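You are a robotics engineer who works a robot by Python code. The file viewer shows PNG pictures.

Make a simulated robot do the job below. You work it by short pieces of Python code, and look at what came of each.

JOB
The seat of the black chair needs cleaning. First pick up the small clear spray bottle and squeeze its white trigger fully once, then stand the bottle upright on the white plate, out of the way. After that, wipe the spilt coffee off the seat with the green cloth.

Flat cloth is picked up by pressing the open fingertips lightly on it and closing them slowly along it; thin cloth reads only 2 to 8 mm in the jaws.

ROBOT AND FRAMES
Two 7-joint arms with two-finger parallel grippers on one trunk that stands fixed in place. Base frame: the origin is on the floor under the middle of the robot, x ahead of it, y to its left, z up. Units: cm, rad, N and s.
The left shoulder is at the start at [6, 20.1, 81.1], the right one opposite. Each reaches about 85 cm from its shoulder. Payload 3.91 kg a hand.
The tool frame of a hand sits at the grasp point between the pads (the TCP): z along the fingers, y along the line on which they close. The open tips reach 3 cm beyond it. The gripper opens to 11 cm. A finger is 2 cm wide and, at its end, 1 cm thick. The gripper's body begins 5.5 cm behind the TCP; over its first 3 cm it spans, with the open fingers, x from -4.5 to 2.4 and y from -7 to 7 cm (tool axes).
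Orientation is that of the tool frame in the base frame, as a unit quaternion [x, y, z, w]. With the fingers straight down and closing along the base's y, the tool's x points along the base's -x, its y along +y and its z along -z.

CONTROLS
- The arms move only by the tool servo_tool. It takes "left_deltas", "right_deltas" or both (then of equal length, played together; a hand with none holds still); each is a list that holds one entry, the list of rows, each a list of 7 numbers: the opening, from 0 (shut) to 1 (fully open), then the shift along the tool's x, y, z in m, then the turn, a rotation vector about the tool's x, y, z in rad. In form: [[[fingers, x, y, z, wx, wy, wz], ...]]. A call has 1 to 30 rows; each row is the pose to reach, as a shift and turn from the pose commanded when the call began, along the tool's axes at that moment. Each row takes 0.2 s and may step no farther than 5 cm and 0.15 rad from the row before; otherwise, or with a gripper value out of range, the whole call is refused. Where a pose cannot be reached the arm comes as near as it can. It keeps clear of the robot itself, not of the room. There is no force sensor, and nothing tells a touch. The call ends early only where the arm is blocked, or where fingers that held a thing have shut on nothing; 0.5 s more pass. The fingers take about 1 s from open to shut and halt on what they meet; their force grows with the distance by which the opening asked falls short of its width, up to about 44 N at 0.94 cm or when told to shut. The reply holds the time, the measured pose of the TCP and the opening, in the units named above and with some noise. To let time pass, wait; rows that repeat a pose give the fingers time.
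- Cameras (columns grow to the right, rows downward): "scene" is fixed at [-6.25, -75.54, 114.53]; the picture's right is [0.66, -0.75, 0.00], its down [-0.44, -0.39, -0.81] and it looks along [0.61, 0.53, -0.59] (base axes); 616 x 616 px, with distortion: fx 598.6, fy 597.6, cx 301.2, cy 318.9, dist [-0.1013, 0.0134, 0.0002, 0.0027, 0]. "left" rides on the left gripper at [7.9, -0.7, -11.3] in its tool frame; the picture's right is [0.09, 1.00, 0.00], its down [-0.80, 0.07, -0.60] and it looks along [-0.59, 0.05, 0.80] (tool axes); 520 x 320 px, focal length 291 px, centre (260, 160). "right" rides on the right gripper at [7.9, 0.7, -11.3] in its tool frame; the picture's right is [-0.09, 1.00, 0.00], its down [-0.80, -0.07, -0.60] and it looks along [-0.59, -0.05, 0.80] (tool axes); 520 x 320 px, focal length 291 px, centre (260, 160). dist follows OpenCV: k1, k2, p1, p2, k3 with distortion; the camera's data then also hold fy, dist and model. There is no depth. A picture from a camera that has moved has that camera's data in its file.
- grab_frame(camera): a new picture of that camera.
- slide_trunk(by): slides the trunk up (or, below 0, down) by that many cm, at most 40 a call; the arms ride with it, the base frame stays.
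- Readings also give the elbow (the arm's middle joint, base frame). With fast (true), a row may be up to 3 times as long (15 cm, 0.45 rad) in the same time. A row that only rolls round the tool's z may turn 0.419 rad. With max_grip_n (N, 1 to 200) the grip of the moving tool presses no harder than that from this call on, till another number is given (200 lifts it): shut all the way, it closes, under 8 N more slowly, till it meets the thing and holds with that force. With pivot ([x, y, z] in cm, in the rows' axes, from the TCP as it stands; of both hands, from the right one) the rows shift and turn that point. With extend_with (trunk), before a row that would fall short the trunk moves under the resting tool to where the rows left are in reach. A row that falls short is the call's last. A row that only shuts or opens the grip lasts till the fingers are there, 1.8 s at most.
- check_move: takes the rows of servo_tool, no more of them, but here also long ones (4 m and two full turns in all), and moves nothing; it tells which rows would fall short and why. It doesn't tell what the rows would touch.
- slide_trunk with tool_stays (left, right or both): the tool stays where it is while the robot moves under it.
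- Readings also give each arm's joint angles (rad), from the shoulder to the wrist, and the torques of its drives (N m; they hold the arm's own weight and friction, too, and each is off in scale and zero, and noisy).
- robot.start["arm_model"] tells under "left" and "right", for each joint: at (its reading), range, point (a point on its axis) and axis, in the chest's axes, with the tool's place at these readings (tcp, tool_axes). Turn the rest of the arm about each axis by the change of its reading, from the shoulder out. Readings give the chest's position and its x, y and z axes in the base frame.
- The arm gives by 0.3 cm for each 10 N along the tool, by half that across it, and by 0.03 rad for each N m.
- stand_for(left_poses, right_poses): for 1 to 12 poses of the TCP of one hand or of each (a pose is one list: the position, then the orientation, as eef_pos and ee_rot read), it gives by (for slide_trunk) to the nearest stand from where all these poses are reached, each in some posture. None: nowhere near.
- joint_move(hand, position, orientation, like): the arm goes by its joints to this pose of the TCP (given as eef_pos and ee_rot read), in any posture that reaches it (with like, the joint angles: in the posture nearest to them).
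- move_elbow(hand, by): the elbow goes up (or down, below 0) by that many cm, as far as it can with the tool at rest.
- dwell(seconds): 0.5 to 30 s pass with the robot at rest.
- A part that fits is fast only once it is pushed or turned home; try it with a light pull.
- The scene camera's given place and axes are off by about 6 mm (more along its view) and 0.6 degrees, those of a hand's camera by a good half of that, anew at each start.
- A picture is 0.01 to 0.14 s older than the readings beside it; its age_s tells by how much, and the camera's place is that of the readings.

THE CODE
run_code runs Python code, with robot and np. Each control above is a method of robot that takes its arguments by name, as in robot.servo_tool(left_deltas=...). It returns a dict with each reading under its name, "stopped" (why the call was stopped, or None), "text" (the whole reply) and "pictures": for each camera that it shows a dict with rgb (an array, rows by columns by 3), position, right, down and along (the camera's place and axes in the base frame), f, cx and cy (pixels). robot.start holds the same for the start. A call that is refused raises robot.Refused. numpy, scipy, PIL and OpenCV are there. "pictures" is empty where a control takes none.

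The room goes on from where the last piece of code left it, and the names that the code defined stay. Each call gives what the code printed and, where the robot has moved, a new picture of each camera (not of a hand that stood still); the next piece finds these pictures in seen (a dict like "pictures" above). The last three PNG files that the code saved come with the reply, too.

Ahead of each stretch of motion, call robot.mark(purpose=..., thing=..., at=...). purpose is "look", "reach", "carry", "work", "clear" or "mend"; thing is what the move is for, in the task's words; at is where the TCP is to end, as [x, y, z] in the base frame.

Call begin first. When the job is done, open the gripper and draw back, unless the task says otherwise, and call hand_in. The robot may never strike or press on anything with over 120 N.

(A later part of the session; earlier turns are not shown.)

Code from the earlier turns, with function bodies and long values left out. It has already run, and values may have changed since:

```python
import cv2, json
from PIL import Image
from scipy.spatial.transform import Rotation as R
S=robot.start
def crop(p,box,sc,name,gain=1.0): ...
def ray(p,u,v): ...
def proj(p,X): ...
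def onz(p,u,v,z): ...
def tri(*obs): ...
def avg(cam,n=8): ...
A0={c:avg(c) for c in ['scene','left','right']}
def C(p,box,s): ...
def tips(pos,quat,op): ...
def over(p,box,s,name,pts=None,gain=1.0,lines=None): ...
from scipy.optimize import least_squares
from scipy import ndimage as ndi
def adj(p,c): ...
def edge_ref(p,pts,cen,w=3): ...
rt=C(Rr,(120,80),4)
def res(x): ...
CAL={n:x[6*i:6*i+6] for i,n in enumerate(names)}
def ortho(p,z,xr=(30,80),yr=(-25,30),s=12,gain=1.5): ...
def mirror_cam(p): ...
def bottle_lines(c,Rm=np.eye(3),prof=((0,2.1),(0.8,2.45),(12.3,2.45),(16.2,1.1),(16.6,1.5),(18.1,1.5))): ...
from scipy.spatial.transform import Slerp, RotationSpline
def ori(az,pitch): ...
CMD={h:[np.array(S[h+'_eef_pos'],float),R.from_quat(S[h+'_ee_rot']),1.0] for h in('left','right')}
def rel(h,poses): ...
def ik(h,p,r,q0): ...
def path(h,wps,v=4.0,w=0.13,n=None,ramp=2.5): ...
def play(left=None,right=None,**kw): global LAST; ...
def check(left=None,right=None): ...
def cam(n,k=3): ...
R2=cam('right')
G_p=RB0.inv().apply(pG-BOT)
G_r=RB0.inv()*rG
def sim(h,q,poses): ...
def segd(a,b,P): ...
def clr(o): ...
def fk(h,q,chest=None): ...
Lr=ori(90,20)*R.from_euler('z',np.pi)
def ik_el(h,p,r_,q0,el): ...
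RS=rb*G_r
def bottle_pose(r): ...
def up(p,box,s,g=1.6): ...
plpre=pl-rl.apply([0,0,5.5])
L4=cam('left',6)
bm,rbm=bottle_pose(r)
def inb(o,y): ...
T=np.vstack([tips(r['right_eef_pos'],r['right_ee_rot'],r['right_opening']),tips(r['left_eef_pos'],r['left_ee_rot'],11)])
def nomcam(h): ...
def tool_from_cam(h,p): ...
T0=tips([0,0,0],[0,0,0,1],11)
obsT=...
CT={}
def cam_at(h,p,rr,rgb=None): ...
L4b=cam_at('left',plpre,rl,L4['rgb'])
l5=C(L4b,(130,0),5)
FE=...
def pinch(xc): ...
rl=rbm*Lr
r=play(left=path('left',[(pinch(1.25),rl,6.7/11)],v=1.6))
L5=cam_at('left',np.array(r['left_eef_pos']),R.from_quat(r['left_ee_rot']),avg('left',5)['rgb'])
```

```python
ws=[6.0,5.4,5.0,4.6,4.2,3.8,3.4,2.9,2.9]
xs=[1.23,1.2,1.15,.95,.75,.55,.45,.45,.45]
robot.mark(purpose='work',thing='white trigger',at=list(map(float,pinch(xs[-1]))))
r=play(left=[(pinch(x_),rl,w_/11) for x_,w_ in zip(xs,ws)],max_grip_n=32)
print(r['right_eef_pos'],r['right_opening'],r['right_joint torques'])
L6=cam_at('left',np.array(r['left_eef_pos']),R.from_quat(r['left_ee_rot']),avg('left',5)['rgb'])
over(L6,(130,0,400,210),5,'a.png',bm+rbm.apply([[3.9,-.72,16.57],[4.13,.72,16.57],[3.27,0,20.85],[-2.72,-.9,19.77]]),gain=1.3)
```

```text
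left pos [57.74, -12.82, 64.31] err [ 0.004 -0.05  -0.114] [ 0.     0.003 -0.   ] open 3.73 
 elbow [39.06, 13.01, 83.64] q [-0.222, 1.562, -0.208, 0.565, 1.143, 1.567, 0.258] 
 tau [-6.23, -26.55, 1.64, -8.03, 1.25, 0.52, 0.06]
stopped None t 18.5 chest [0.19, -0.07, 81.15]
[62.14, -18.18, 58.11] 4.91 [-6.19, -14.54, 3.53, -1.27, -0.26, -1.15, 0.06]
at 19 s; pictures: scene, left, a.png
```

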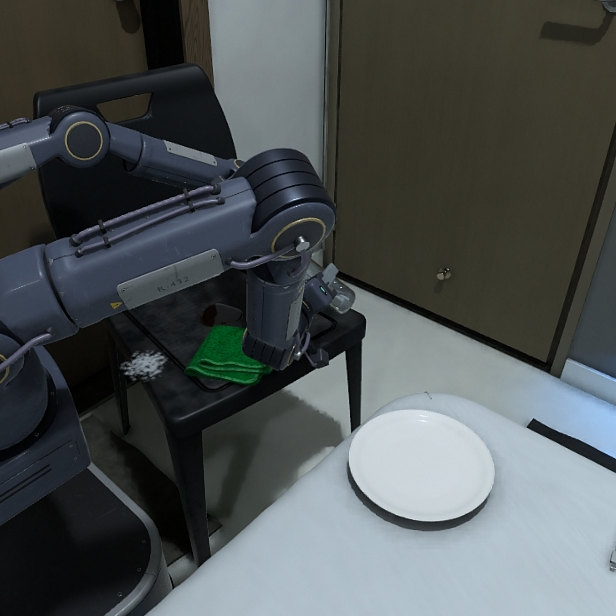

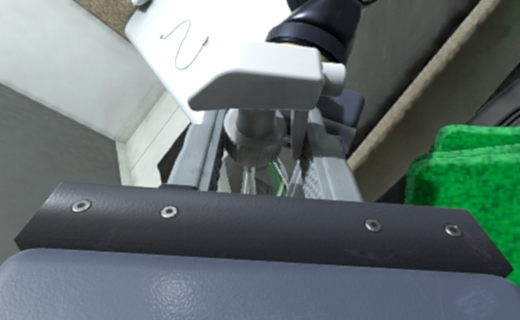

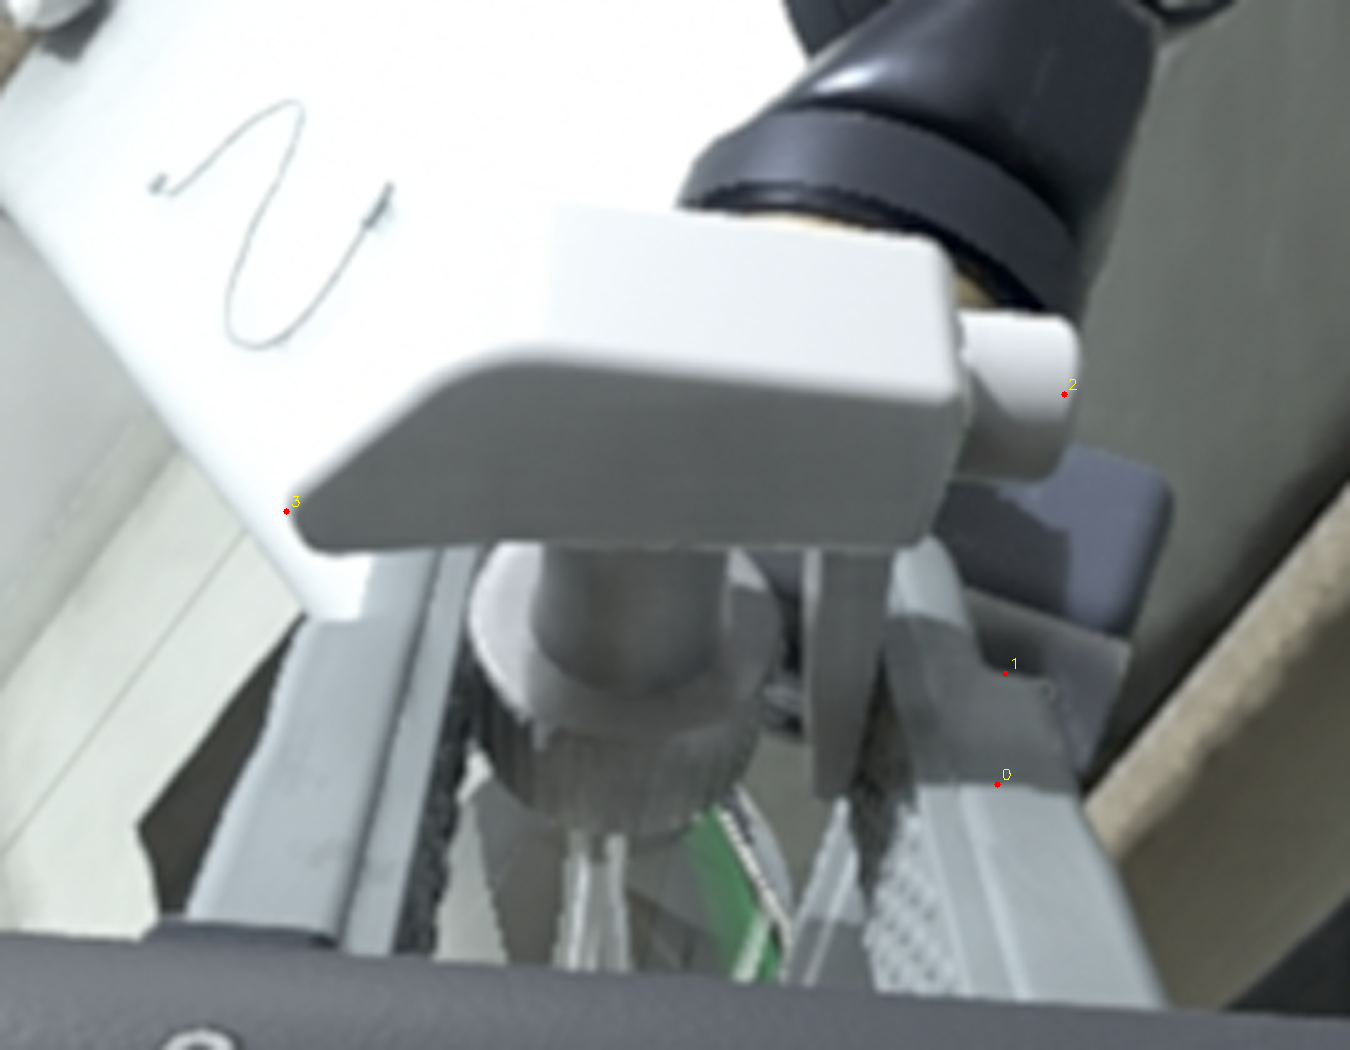

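```python
r=play(left=[(pinch(.45),rl,2.5/11)],max_grip_n=43)
L7=avg('left',3); S7=cam('scene',5)
Image.fromarray(np.hstack([up(L6,(200,60,360,200),5,1.3),up(L7,(200,60,360,200),5,1.3)])).save('a.png')
crop(S7,(90,300,290,440),6,'b.png',1.5)
Image.fromarray(ortho(S7,43.9,(28,70),(-22,22),20)).save('c.png')
```

```text
left pos [57.72, -12.77, 64.32] err [-0.016 -0.    -0.104] [ 0.     0.003 -0.   ] open 3.72 
 elbow [39.34, 13.08, 84.12] q [-0.22, 1.56, -0.208, 0.571, 1.143, 1.567, 0.257] 
 tau [-6.33, -25.88, 1.83, -8.33, 1.12, 0.86, 0.1]
stopped None t 19.2 chest [0.19, -0.07, 81.15]
at 19 s; pictures: scene, a.png, b.png, c.png
```

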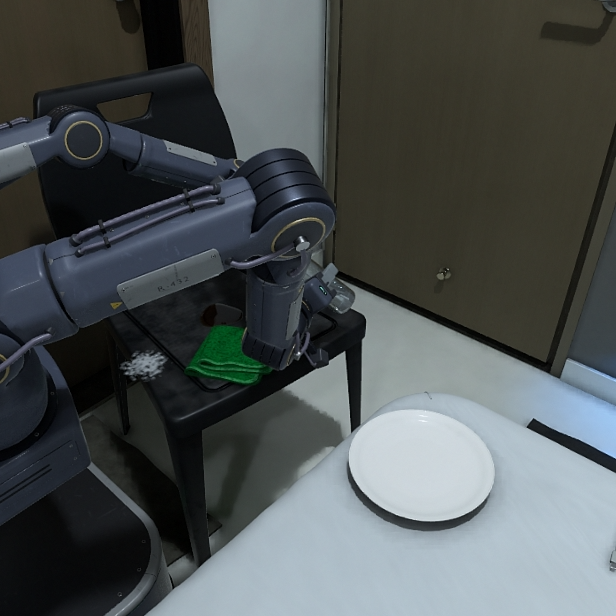

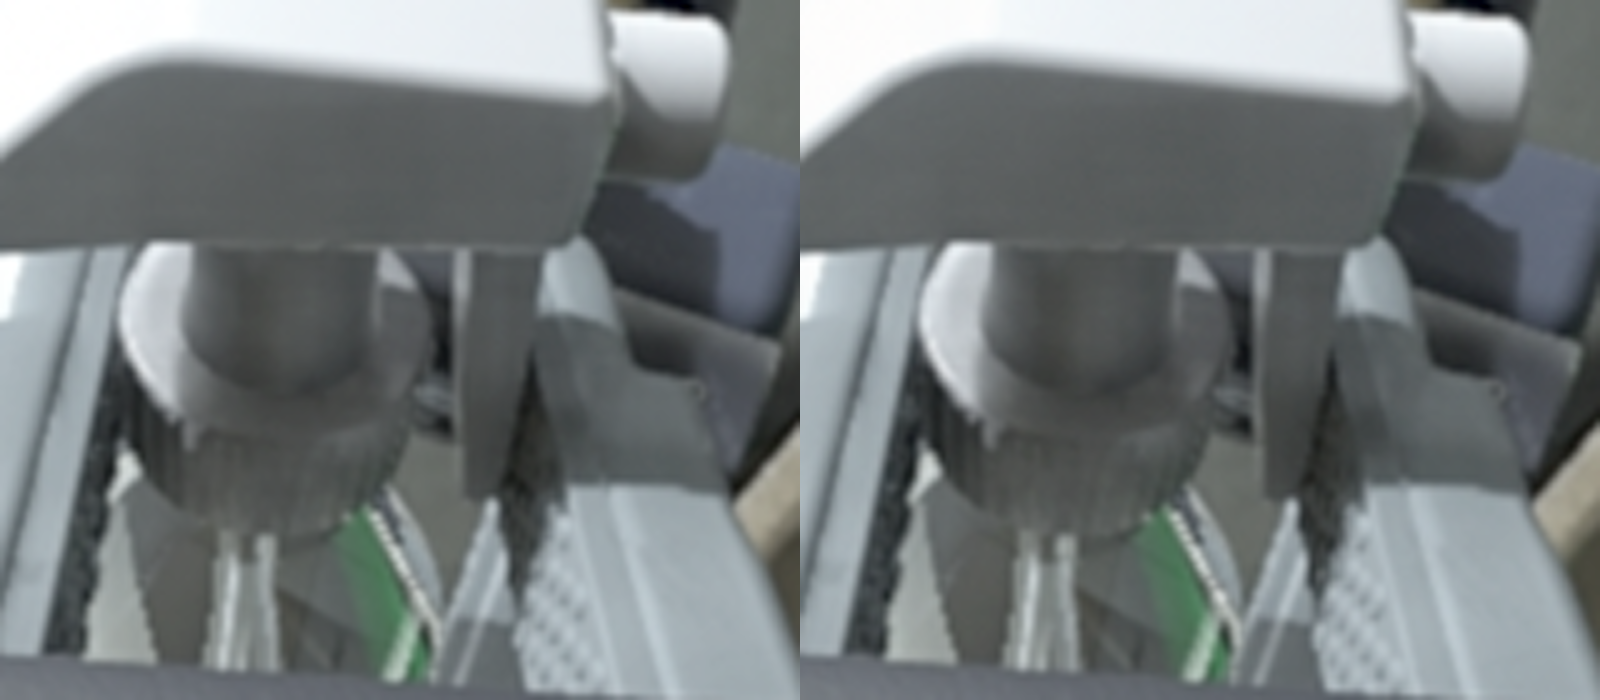

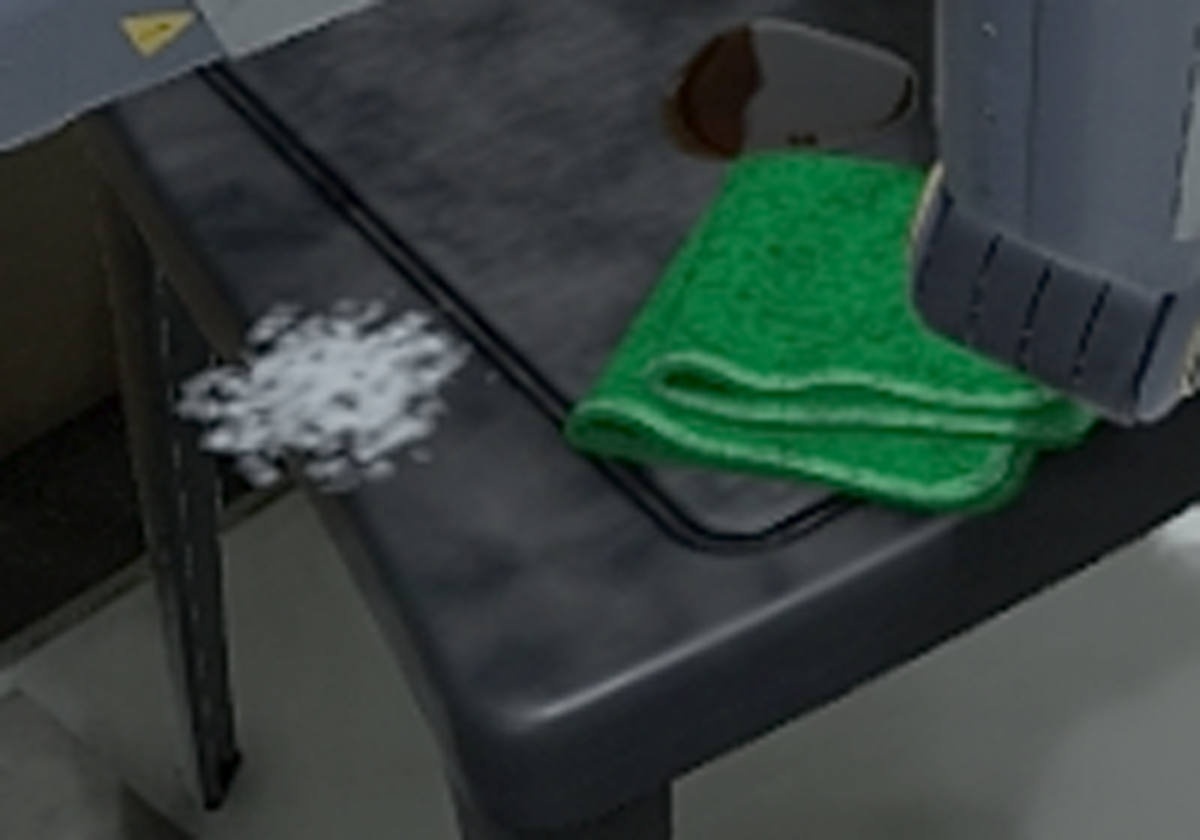

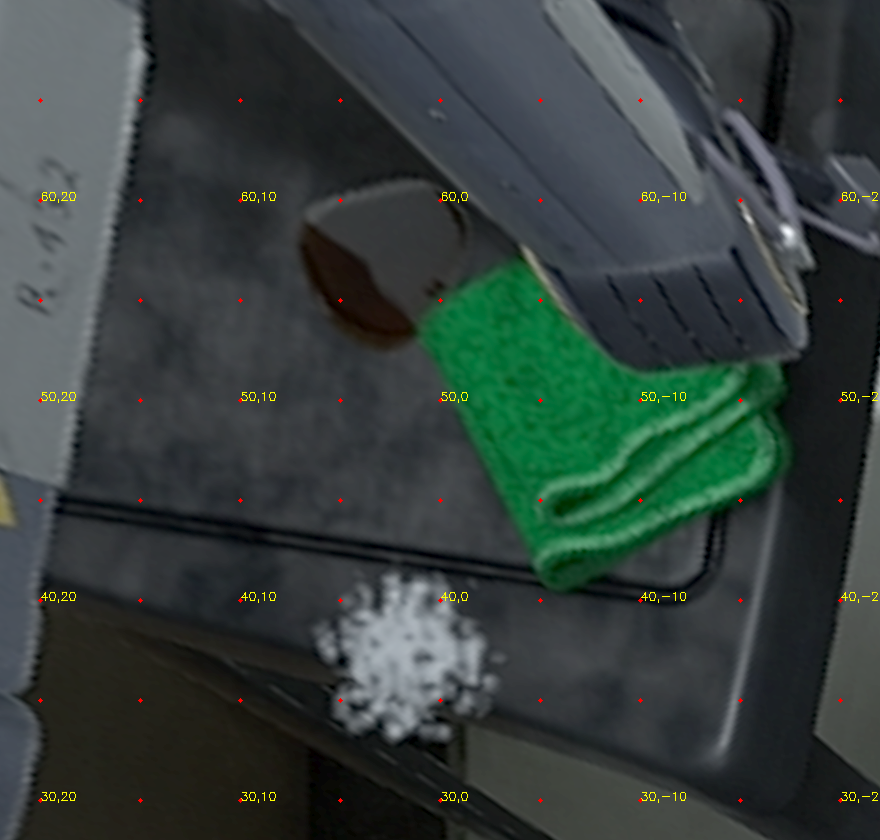

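```python
SA=cam('scene',20)
g=SA['rgb'].astype(float).mean(2)[395:540,335:510]; m=np.median(g[55:85,70:100]); print(m)
gi=cv2.resize(np.clip((ndi.gaussian_filter(g,.6)-m)*18+128,0,255).astype(np.uint8),None,fx=6,fy=6,interpolation=cv2.INTER_CUBIC); gi=np.dstack([gi]*3).copy()
PL=np.array([45.96,-51.19]); t=np.linspace(0,2*np.pi,25)
for z,rad,col in[(50.54,10,(255,0,0)),(49.1,5.5,(0,255,0))]:
    for u,v in (proj(SA,np.stack([PL[0]+rad*np.cos(t),PL[1]+rad*np.sin(t),z+0*t],1))-[335,395]+.5)*6-.5: cv2.circle(gi,(int(u),int(v)),2,col,-1)
Image.fromarray(gi).save('a.png')
rbP=R.from_euler('z',109-22,degrees=True)
def place(z): return np.array([PL[0],PL[1],z])+rbP.apply(G_p)
RP=ori(-22,25)
CL=np.array([50.8,-8.5]); RC=ori(30,90)
pr_=path('right',[(place(56)+[5,10,0],Slerp([0,1],R.concatenate([RS,RP]))(.75),0),(place(51.5),RP,0)],v=3.2,w=.11)
svl=CMD['left']; CMD['left']=[plpre,rl,.68]
pl_=path('left',[([CL[0],CL[1],56],RC,.68)],n=len(pr_)); CMD['left']=svl
oR=sim('right',r['right_joint angles'],pr_); oL=sim('left',r['left_joint angles'],[(plpre,rl,1)]+pl_)[1:]
for a,c,k,j in zip(pr_,pl_,oR,oL):
    rb_=a[1]*G_r.inv(); b_=a[0]-rb_.apply(G_p)
    print('base',b_.round(),'noz',(b_+rb_.apply([3,0,21])).round(),'Rwr',k[2][5].round(),'Rel',k[2][3].round(),'| L',c[0].round(),'Lcam',(c[0]+c[1].apply([7.9,0,-11.3])).round(),'Lel',j[2][3].round())
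print(oR[-1][0],oL[-1][0],clr(oL))
```

```text
212.0
base [ 67. -22.  53.] noz [ 54. -12.  66.] Rwr [ 43. -26.  60.] Rel [ 35. -37.  89.] | L [59. -7. 65.] Lcam [58.  3. 74.] Lel [39. 16. 85.]
base [ 65. -24.  54.] noz [ 53. -14.  67.] Rwr [ 41. -27.  62.] Rel [ 33. -38.  90.] | L [59. -7. 65.] Lcam [57.  3. 74.] Lel [39. 15. 87.]
base [ 64. -27.  55.] noz [ 53. -16.  69.] Rwr [ 40. -28.  63.] Rel [ 32. -39.  91.] | L [58. -8. 64.] Lcam [56.  2. 74.] Lel [38. 15. 89.]
base [ 62. -29.  55.] noz [ 52. -18.  71.] Rwr [ 38. -29.  65.] Rel [ 31. -40.  93.] | L [57. -8. 63.] Lcam [55.  1. 74.] Lel [38. 14. 91.]
base [ 60. -31.  56.] noz [ 52. -21.  72.] Rwr [ 37. -30.  66.] Rel [ 29. -41.  94.] | L [57. -8. 63.] Lcam [54. -1. 74.] Lel [37. 12. 92.]
base [ 59. -34.  56.] noz [ 51. -24.  74.] Rwr [ 36. -32.  67.] Rel [ 28. -42.  95.] | L [56. -8. 62.] Lcam [52. -2. 74.] Lel [36. 11. 94.]
base [ 57. -36.  56.] noz [ 51. -27.  75.] Rwr [ 34. -33.  68.] Rel [ 26. -43.  96.] | L [55. -8. 61.] Lcam [51. -3. 73.] Lel [35. 10. 95.]
base [ 55. -38.  56.] noz [ 50. -30.  75.] Rwr [ 33. -34.  69.] Rel [ 25. -43.  97.] | L [55. -8. 60.] Lcam [50. -4. 73.] Lel [34.  8. 95.]
base [ 54. -40.  56.] noz [ 50. -33.  76.] Rwr [ 32. -35.  69.] Rel [ 23. -44.  98.] | L [54. -8. 60.] Lcam [49. -6. 72.] Lel [33.  6. 96.]
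base [ 52. -42.  56.] noz [ 49. -36.  76.] Rwr [ 32. -37.  70.] Rel [ 22. -44.  99.] | L [53. -8. 59.] Lcam [48. -7. 72.] Lel [32.  4. 96.]
base [ 50. -45.  56.] noz [ 48. -39.  76.] Rwr [ 31. -39.  71.] Rel [ 21. -45.  99.] | L [53. -8. 58.] Lcam [47. -8. 71.] Lel [30.  3. 96.]
base [ 49. -47.  55.] noz [ 48. -42.  75.] Rwr [ 30. -40.  70.] Rel [ 20. -45.  99.] | L [52. -8. 58.] Lcam [ 46. -10.  70.] Lel [29.  1. 96.]
base [ 48. -49.  53.] noz [ 47. -45.  74.] Rwr [ 29. -42.  69.] Rel [ 19. -46.  99.] | L [52. -8. 57.] Lcam [ 45. -11.  69.] Lel [28. -1. 96.]
base [ 46. -50.  52.] noz [ 46. -47.  73.] Rwr [ 29. -43.  69.] Rel [ 18. -47.  98.] | L [51. -8. 56.] Lcam [ 44. -12.  68.] Lel [26. -3. 95.]
base [ 46. -51.  52.] noz [ 46. -48.  73.] Rwr [ 28. -44.  68.] Rel [ 18. -47.  98.] | L [51. -8. 56.] Lcam [ 44. -12.  67.] Lel [26. -4. 94.]
[ 1.009  0.753  0.159  1.994 -0.443 -0.875 -0.267] [-0.942  1.451 -0.819  1.21   0.688  0.959  0.708] 13.5
at 19 s; pictures: a.png
```

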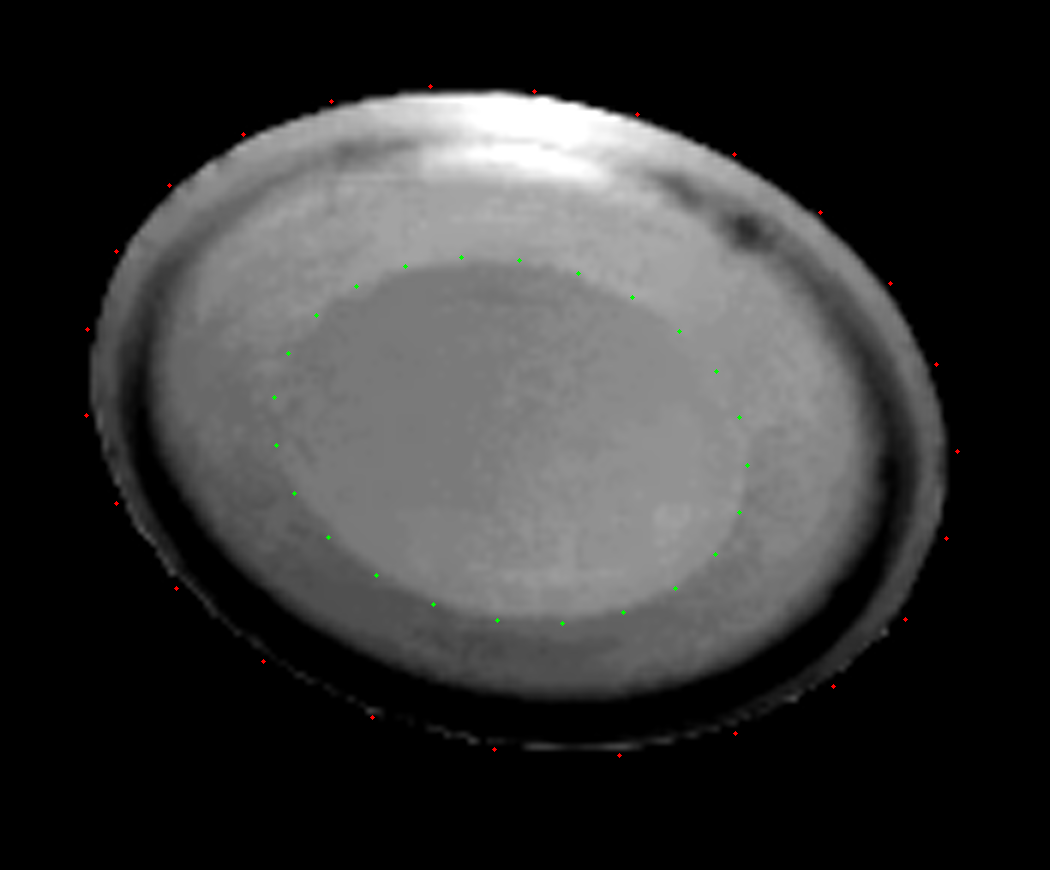

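```python
robot.mark(purpose='clear',thing='white trigger',at=list(map(float,plpre)))
rowsL=[(pinch(.45),rl,5.5/11),(pinch(.5),rl,7.5/11),(pinch(.7),rl,7.5/11),(pinch(1.1),rl,7.5/11)]
svl=CMD['left']; CMD['left']=list(rowsL[-1]); rowsL+=path('left',[(plpre,rl,7.5/11)],v=2.5); CMD['left']=svl
r=play(left=rowsL)
L8=cam_at('left',np.array(r['left_eef_pos']),R.from_quat(r['left_ee_rot']),avg('left',3)['rgb']); R8=cam('right')
Image.fromarray(np.hstack([up(L4,(170,0,340,200),4,1.3),up(L8,(170,0,340,200),4,1.3)])).save('a.png')
if r['stopped'] is None and r['left_opening']>7 and r['right_opening']>4.5:
    robot.mark(purpose='carry',thing='small clear spray bottle',at=list(map(float,place(49.1))))
    r=play(right=pr_)
    R9=cam('right'); S9=cam('scene',8); bm2,rbm2=bottle_pose(r); print(bm2,rbm2.apply([0,0,1]))
    Image.fromarray(np.hstack([up(R2,(180,0,350,210),5,1.8),up(R9,(180,0,350,210),5,1.3)])).save('b.png')
    over(S9,(370,290,500,490),6,'c.png',lines=bottle_lines(bm2,rbm2.as_matrix()),gain=.8)
```

```text
left pos [59.28, -7.24, 65.62] err [-0.063  0.133 -0.015] [-0.001  0.004 -0.003] open 7.54 
 elbow [39.42, 16.28, 84.11] q [-0.138, 1.527, -0.215, 0.532, 1.107, 1.663, 0.267] 
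 tau [-7.02, -25.9, 2.13, -8.75, 1.47, 0.77, 0.08]
stopped None t 21.8 chest [0.19, -0.05, 81.15]
right pos [45.57, -51.07, 59.92] err [-0.06  -0.025  0.22 ] [-0.001 -0.003 -0.001] open 4.91 
 elbow [17.79, -46.8, 97.92] q [1.016, 0.742, 0.168, 2.011, -0.44, -0.885, -0.274] 
 tau [-3.79, -13.43, 2.64, -1.36, -0.17, -0.79, -0.05]
stopped None t 25.8 chest [0.15, -0.1, 81.17]
[ 45.937 -51.212  51.721] [-0.004 -0.     1.   ]
at 26 s; pictures: scene, right, left, a.png, b.png, c.png
```

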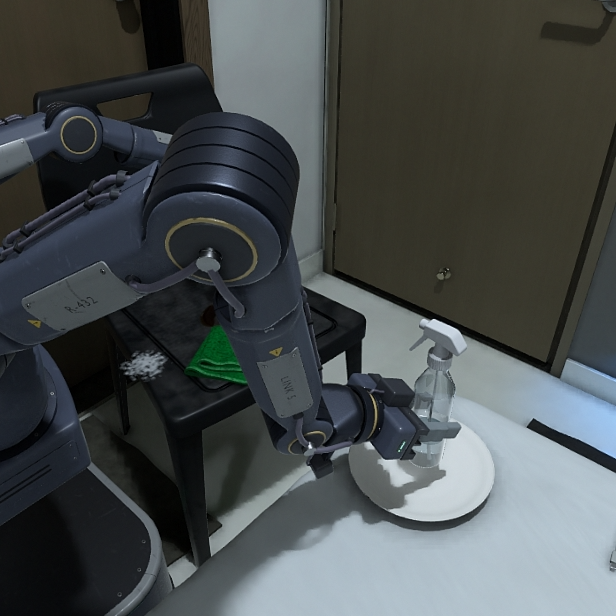

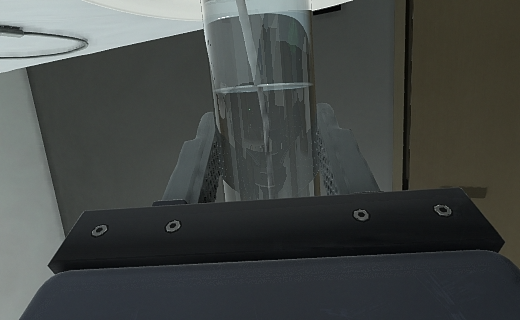

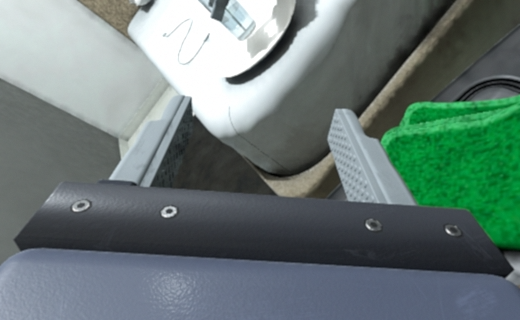

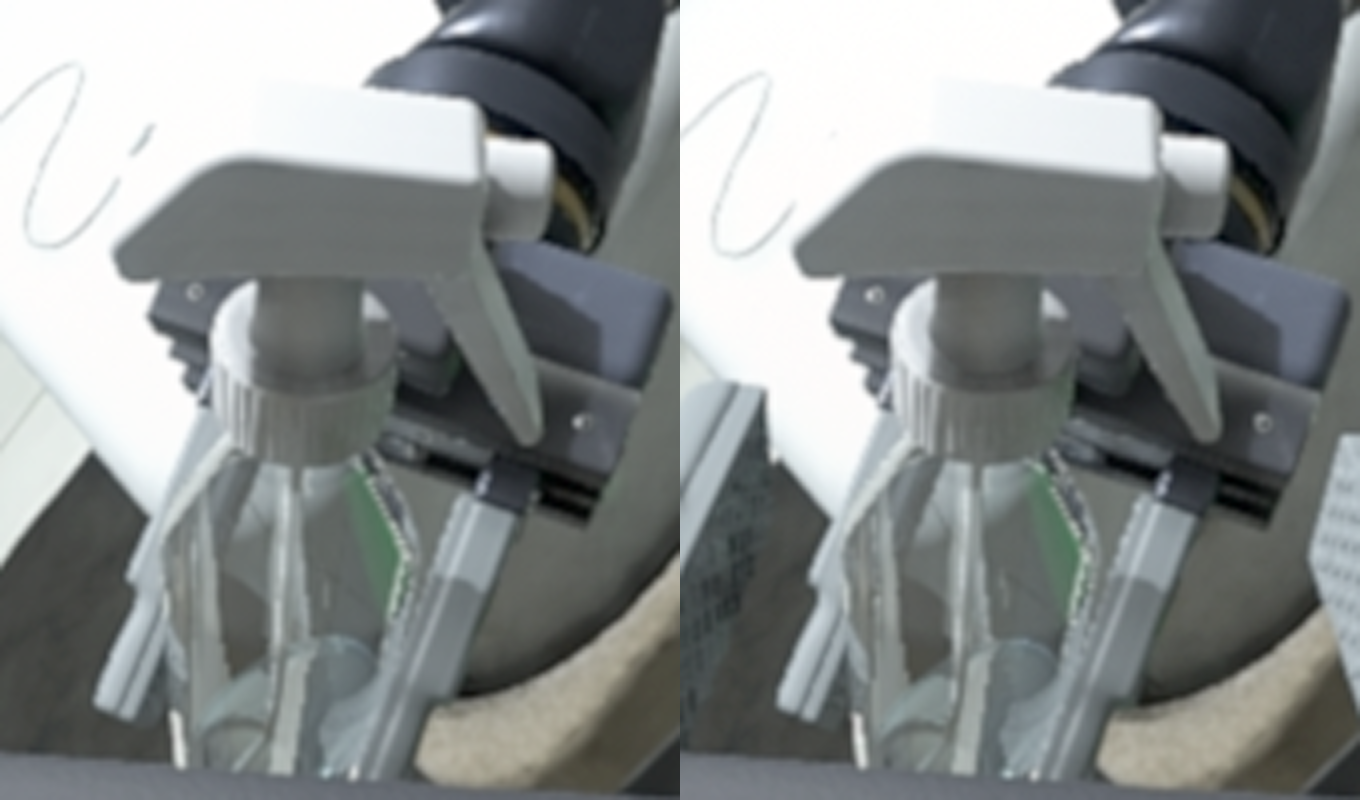

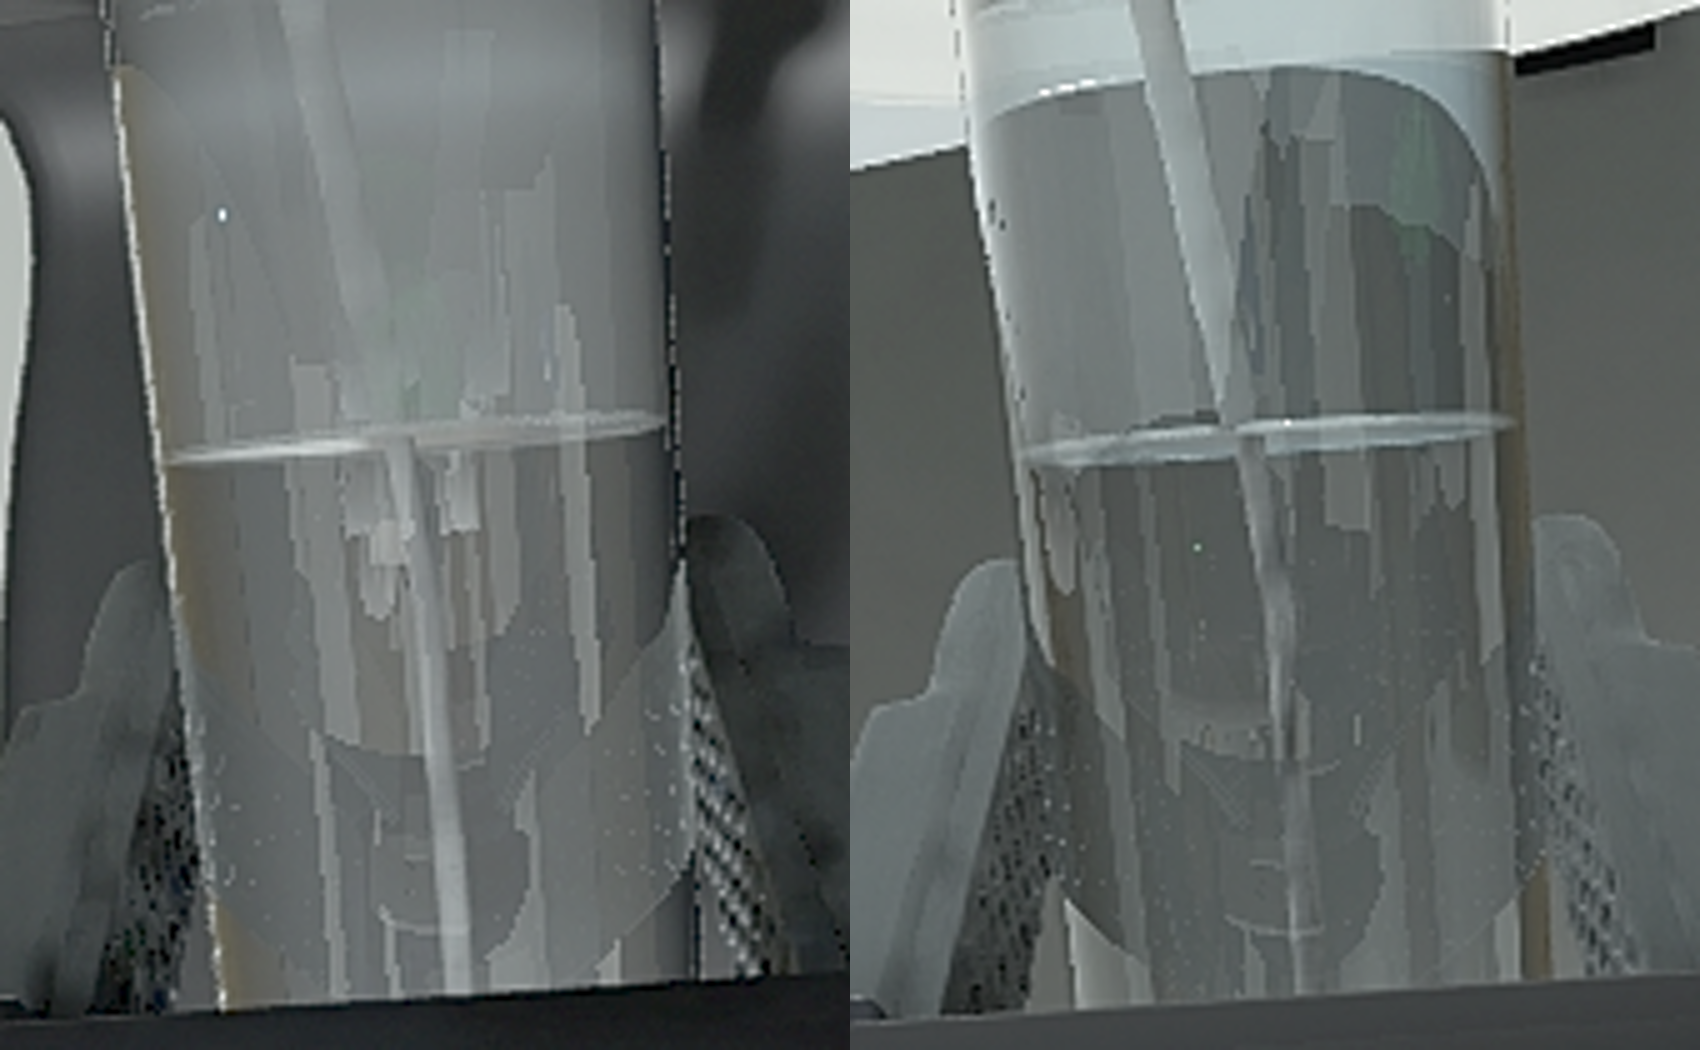

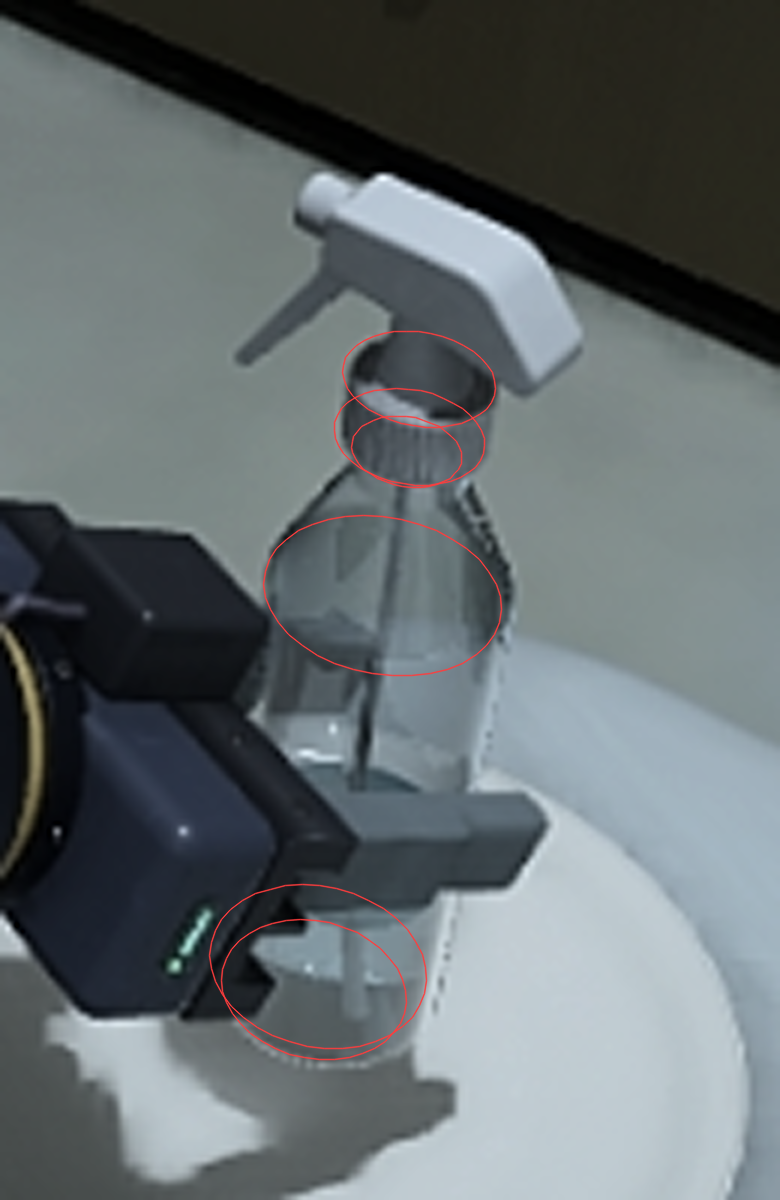

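```python
RP2=ori(-22,26)
r=play(right=path('right',[(place(48.8),RP2,0)],v=.8))
S10=cam('scene',8); R10=cam('right'); L10=avg('left',4); bm2,rbm2=bottle_pose(r); print(bm2)
Image.fromarray(np.hstack([up(S9,(385,410,465,500),9,.8),up(S10,(385,410,465,500),9,.8)])).save('a.png')
Image.fromarray(np.hstack([up(R9,(180,0,350,210),4,1.3),up(R10,(180,0,350,210),4,1.3)])).save('b.png')
```

```text
right pos [45.48, -51.1, 57.83] err [-0.15  -0.055  0.83 ] [-0.002 -0.012 -0.   ] open 4.91 
 elbow [18.55, -47.54, 95.84] q [1.018, 0.805, 0.157, 1.974, -0.45, -0.899, -0.278] 
 tau [-2.53, -8.01, 0.48, 0.33, 0.19, 1.17, -0.14]
stopped None t 27.2 chest [0.05, -0.15, 81.19]
[ 45.782 -51.192  49.628]
at 27 s; pictures: scene, right, a.png, b.png
```

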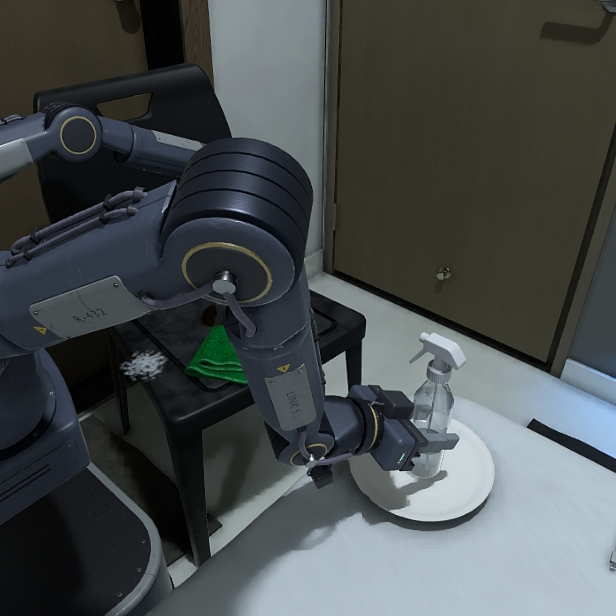

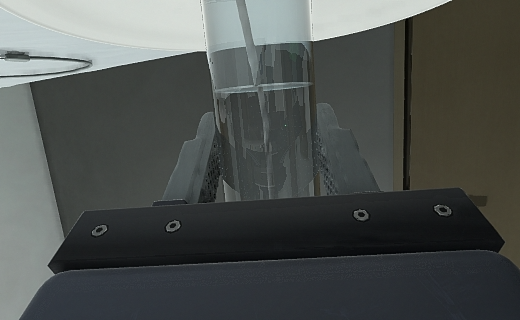

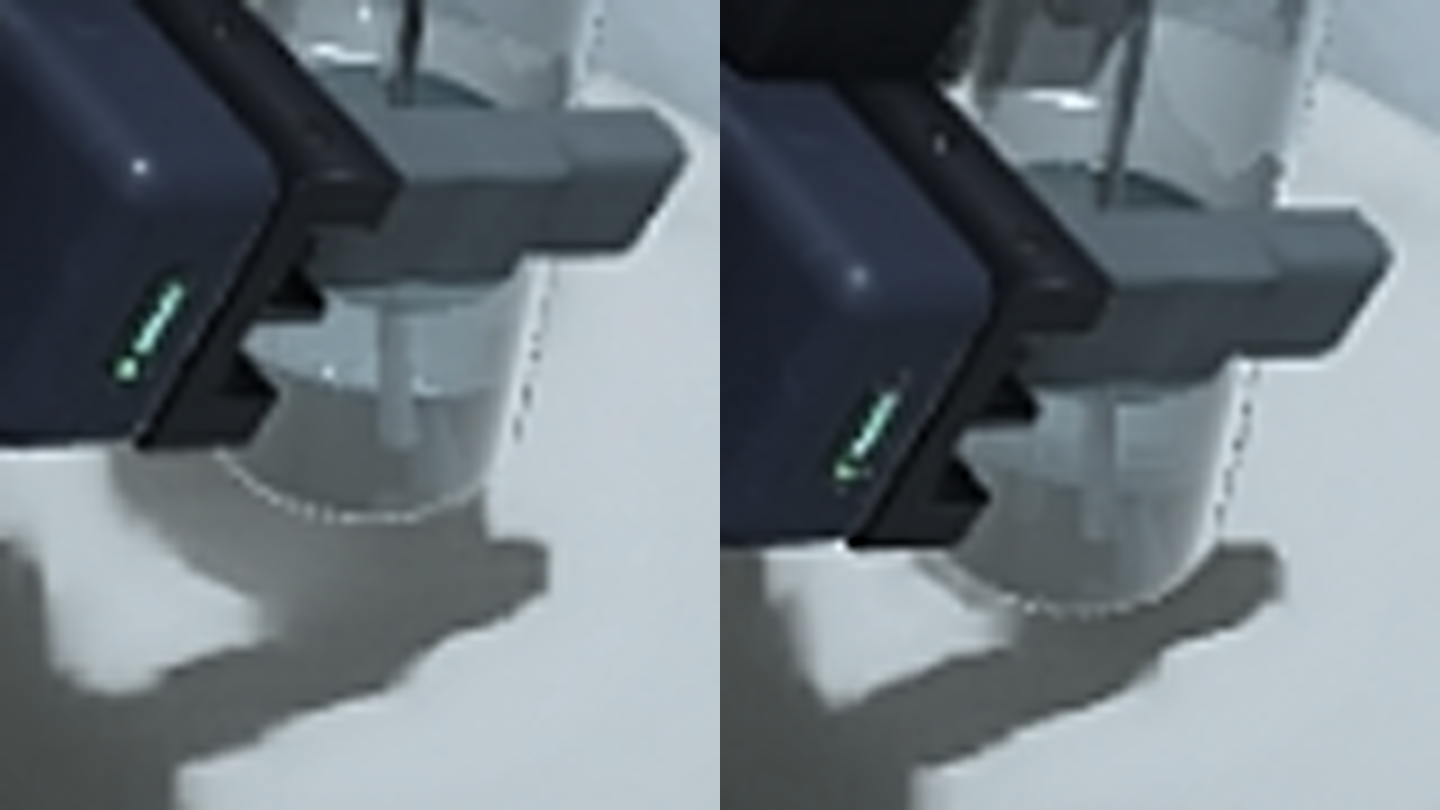

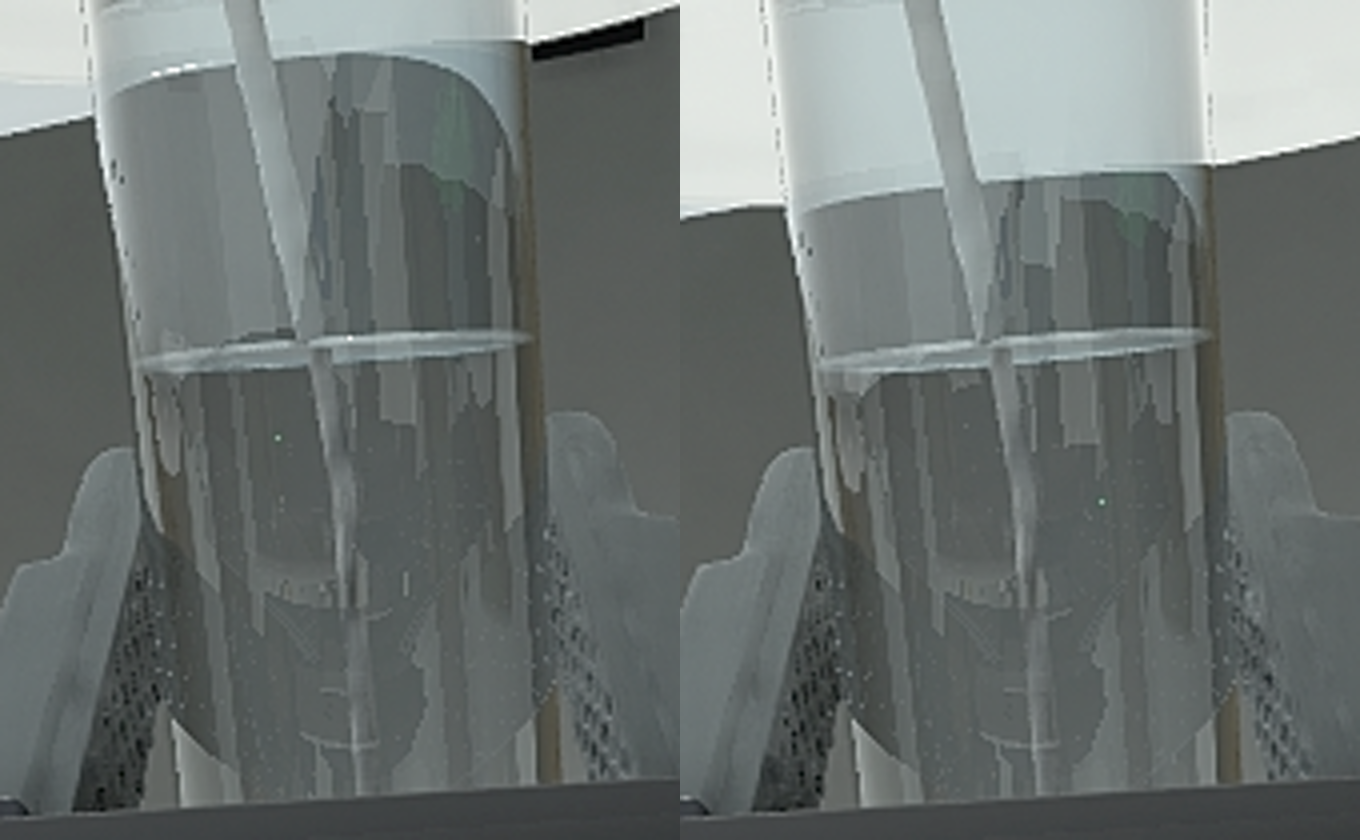

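```python
hp=np.array([np.cos(np.radians(-22)),np.sin(np.radians(-22)),0])
rowsR=[(place(49.2),RP2,5.6/11),(place(49.35),RP2,7.5/11),(place(49.35),RP2,9/11)]
svr=CMD['right']; CMD['right']=list(rowsR[-1])
PARK=np.array([38,-37,83.]); RPK=ori(-10,70)
rowsR+=path('right',[(place(49.35)-7.5*hp+[0,0,2.5],RP2,1.0),(place(49.35)-11*hp+[0,2,9],ori(-20,38),1.0),(PARK,RPK,1.0)],v=3.4); CMD['right']=svr
oR=sim('right',r['right_joint angles'],rowsR)
for a,k in zip(rowsR,oR):
    tp=tips(a[0],a[1].as_quat(),a[2]*11)-[45.9,-51.2,0]
    print(a[0].round(1),'tips fwd',(tp@hp).max().round(1),'z',tp[:,2].max().round(1),'wr',k[2][5].round(),'el',k[2][3].round(),k[0])
check(right=rowsR)
over(S10,(0,0,616,616),1,'a.png',lines=[np.vstack([oR[-1][2][2:],PARK])])
```

```text
[ 45.6 -51.   57.4] tips fwd 2.8 z 57.0 wr [ 29. -44.  66.] el [ 19. -48.  96.] [ 1.013  0.816  0.153  1.961 -0.445 -0.885 -0.282]
[ 45.6 -51.   57.6] tips fwd 2.8 z 57.1 wr [ 29. -44.  67.] el [ 19. -47.  96.] [ 1.012  0.811  0.153  1.963 -0.444 -0.883 -0.282]
[ 45.6 -51.   57.6] tips fwd 2.8 z 57.1 wr [ 29. -44.  67.] el [ 19. -47.  96.] [ 1.012  0.811  0.153  1.963 -0.444 -0.883 -0.282]
[ 44.4 -50.7  57.7] tips fwd 1.5 z 57.3 wr [ 27. -44.  67.] el [ 18. -48.  96.] [ 1.031  0.798  0.148  2.003 -0.462 -0.911 -0.282]
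[ 41.9 -49.8  58.3] tips fwd -1.1 z 57.9 wr [ 25. -43.  67.] el [ 17. -48.  97.] [ 1.067  0.764  0.138  2.086 -0.494 -0.962 -0.284]
[ 39.2 -48.5  59.7] tips fwd -4.1 z 59.3 wr [ 22. -42.  69.] el [ 16. -47.  99.] [ 1.103  0.706  0.127  2.193 -0.528 -1.013 -0.287]
[ 37.1 -47.1  61.9] tips fwd -6.5 z 61.2 wr [ 21. -41.  72.] el [ 14. -45. 102.] [ 1.104  0.571  0.123  2.291 -0.526 -0.916 -0.263]
[ 35.8 -45.8  64.6] tips fwd -8.2 z 63.8 wr [ 20. -40.  76.] el [ 12. -42. 106.] [ 1.089  0.403  0.135  2.36  -0.523 -0.752 -0.21 ]
[ 35.4 -44.4  67.6] tips fwd -9.0 z 66.5 wr [ 21. -39.  81.] el [ 10. -37. 110.] [ 1.051  0.225  0.174  2.384 -0.513 -0.513 -0.136]
[ 35.5 -42.9  70.6] tips fwd -9.5 z 69.2 wr [ 22. -39.  85.] el [  7. -33. 112.] [ 1.03   0.065  0.252  2.361 -0.606 -0.232  0.035]
[ 35.7 -41.5  73.6] tips fwd -9.8 z 71.9 wr [ 24. -38.  90.] el [  6. -29. 114.] [ 1.614 -0.089  0.902  2.307 -2.141 -0.125  1.656]
[ 36.1 -40.   76.6] tips fwd -10.0 z 74.7 wr [ 26. -37.  94.] el [ 10. -20. 115.] [ 1.889 -0.352  1.114  2.219 -2.354 -0.444  1.986]
[ 36.7 -38.6  79.6] tips fwd -9.9 z 77.4 wr [ 28. -37.  98.] el [ 12. -16. 114.] [ 1.923 -0.508  1.111  2.111 -2.443 -0.702  2.137]
[ 37.5 -37.5  81.9] tips fwd -9.6 z 79.5 wr [ 30. -36. 101.] el [ 13. -14. 114.] [ 1.944 -0.579  1.122  2.011 -2.505 -0.877  2.233]
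[ 38. -37.  83.] tips fwd -9.4 z 80.5 wr [ 31. -36. 102.] el [ 13. -13. 114.] [ 1.958 -0.602  1.134  1.957 -2.532 -0.957  2.274]
every row is in reach
at 27 s; pictures: scene, a.png
```

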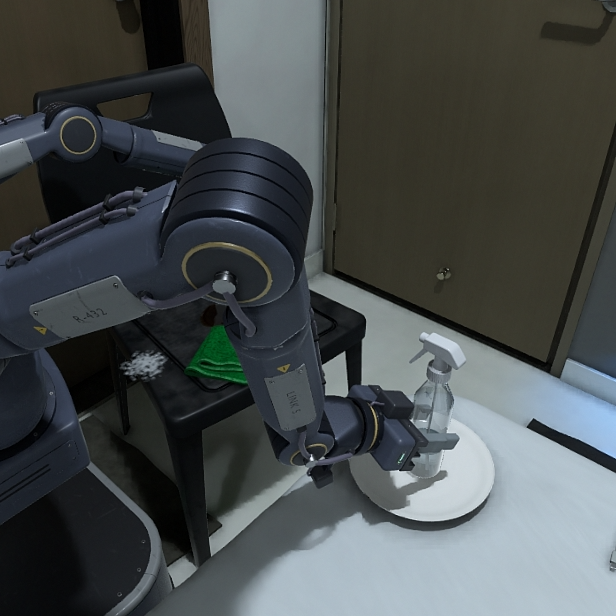

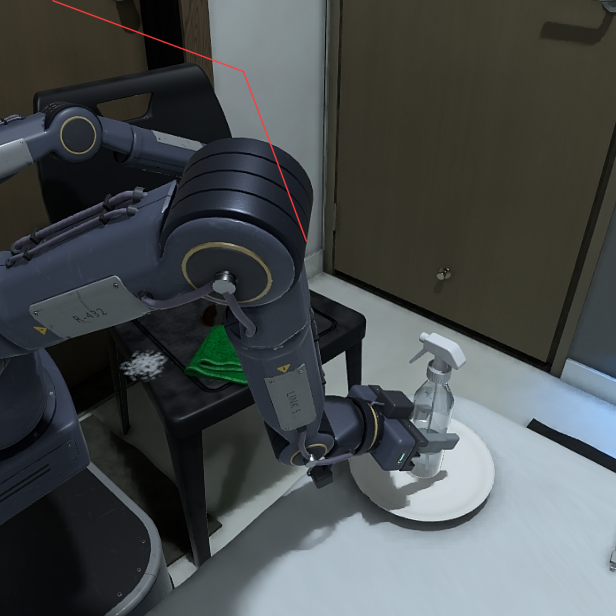

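```python
rowsR=[(place(49.2),RP2,5.6/11),(place(49.35),RP2,7.5/11),(place(49.35),RP2,9/11)]
svr=CMD['right']; CMD['right']=list(rowsR[-1])
PARK=np.array([44,-40,87.]); RPK=ori(-15,12)
rowsR+=path('right',[(place(49.35)-7*hp+[0,0,2.5],RP2,1.0),(place(49.35)-9*hp+[0,1.5,9],ori(-20,22),1.0),(PARK,RPK,1.0)],v=3.4); CMD['right']=svr
oR=sim('right',r['right_joint angles'],rowsR); dm=[]
for a,k in zip(rowsR,oR):
    tp=tips(a[0],a[1].as_quat(),a[2]*11); fp_=np.vstack([tp-a[1].apply([0,0,s_]) for s_ in (0,3,6,9)])
    d=min(segd(np.array([45.9,-51.2,50]),np.array([45.9,-51.2,71]),fp_)-2.5,segd(np.array([45.9,-54,70]),np.array([46,-47,70]),fp_)-1.5,segd(np.array([46,-47,66]),np.array([46,-47,70]),fp_)-1); dm.append(d)
    print(a[0].round(1),round(d,1),'el',k[2][3].round(),k[0])
print(proj(S10,[oR[-1][2][5],PARK+RPK.apply([7.9,0,-11.3])]))
if min(dm[2:])>1.5 and max(k[0][5] for k in oR)<-.3:
    robot.mark(purpose='clear',thing='small clear spray bottle',at=list(map(float,PARK)))
    r=play(right=rowsR)
    S11=cam('scene',10); L11=cam_at('left',np.array(r['left_eef_pos']),R.from_quat(r['left_ee_rot']),avg('left',4)['rgb'])
    Image.fromarray(ortho(S11,45.0,(28,70),(-22,22),20)).save('a.png')
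    over(S11,(370,300,500,500),5,'b.png',lines=bottle_lines([45.9,-51.2,49.6]),gain=.8)
```

```text
[ 45.6 -51.   57.4] 0.3 el [ 19. -48.  96.] [ 1.013  0.816  0.153  1.961 -0.445 -0.885 -0.282]
[ 45.6 -51.   57.6] 1.2 el [ 19. -47.  96.] [ 1.012  0.811  0.153  1.963 -0.444 -0.883 -0.282]
[ 45.6 -51.   57.6] 2.0 el [ 19. -47.  96.] [ 1.012  0.811  0.153  1.963 -0.444 -0.883 -0.282]
[ 44.4 -50.6  57.7] 2.1 el [ 18. -48.  96.] [ 1.031  0.799  0.148  2.003 -0.461 -0.912 -0.283]
[ 41.9 -49.8  58.3] 2.4 el [ 17. -48.  97.] [ 1.066  0.766  0.138  2.085 -0.493 -0.962 -0.284]
[ 39.3 -48.6  59.8] 4.2 el [ 16. -47.  99.] [ 1.1    0.702  0.129  2.191 -0.523 -1.007 -0.285]
[ 38.  -47.4  62.6] 4.9 el [ 14. -46. 101.] [ 1.125  0.619  0.135  2.278 -0.565 -1.04  -0.271]
[ 37.3 -46.5  65.6] 5.0 el [ 13. -44. 104.] [ 1.136  0.517  0.148  2.345 -0.592 -1.038 -0.24 ]
[ 37.3 -45.4  68.8] 4.9 el [ 12. -42. 106.] [ 1.13   0.41   0.17   2.395 -0.598 -1.013 -0.202]
[ 37.6 -44.4  71.9] 4.6 el [ 10. -39. 109.] [ 1.115  0.298  0.198  2.431 -0.593 -0.972 -0.153]
[ 38.2 -43.5  75. ] 5.0 el [  9. -37. 111.] [ 1.092  0.186  0.229  2.45  -0.582 -0.916 -0.097]
[ 39.  -42.5  78.1] 5.9 el [  7. -34. 112.] [ 1.061  0.082  0.264  2.45  -0.562 -0.847 -0.041]
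[ 40.2 -41.7  81. ] 7.5 el [  6. -31. 113.] [ 1.023 -0.004  0.302  2.431 -0.53  -0.77   0.005]
[ 41.8 -40.9  83.8] 9.6 el [  5. -30. 114.] [ 0.983 -0.065  0.344  2.394 -0.485 -0.69   0.029]
[ 43.2 -40.3  86. ] 11.5 el [  4. -29. 114.] [ 0.953 -0.094  0.382  2.352 -0.437 -0.628  0.028]
[ 44. -40.  87.] 12.5 el [  4. -29. 114.] [ 0.94  -0.102  0.402  2.328 -0.41  -0.598  0.02 ]
[[191.591 206.59 ]
 [264.746 272.691]]
right pos [43.88, -40.1, 87.18] err [-0.12 -0.1   0.18] [ 0.001  0.003 -0.001] open 10.84 
 elbow [3.02, -28.54, 113.76] q [0.916, -0.126, 0.377, 2.335, -0.419, -0.586, 0.038] 
 tau [-1.17, -5.75, 1.31, -3.79, -0.03, -0.85, 0.08]
stopped None t 31.6 chest [0.1, -0.17, 81.16]
at 32 s; pictures: scene, right, a.png, b.png
```

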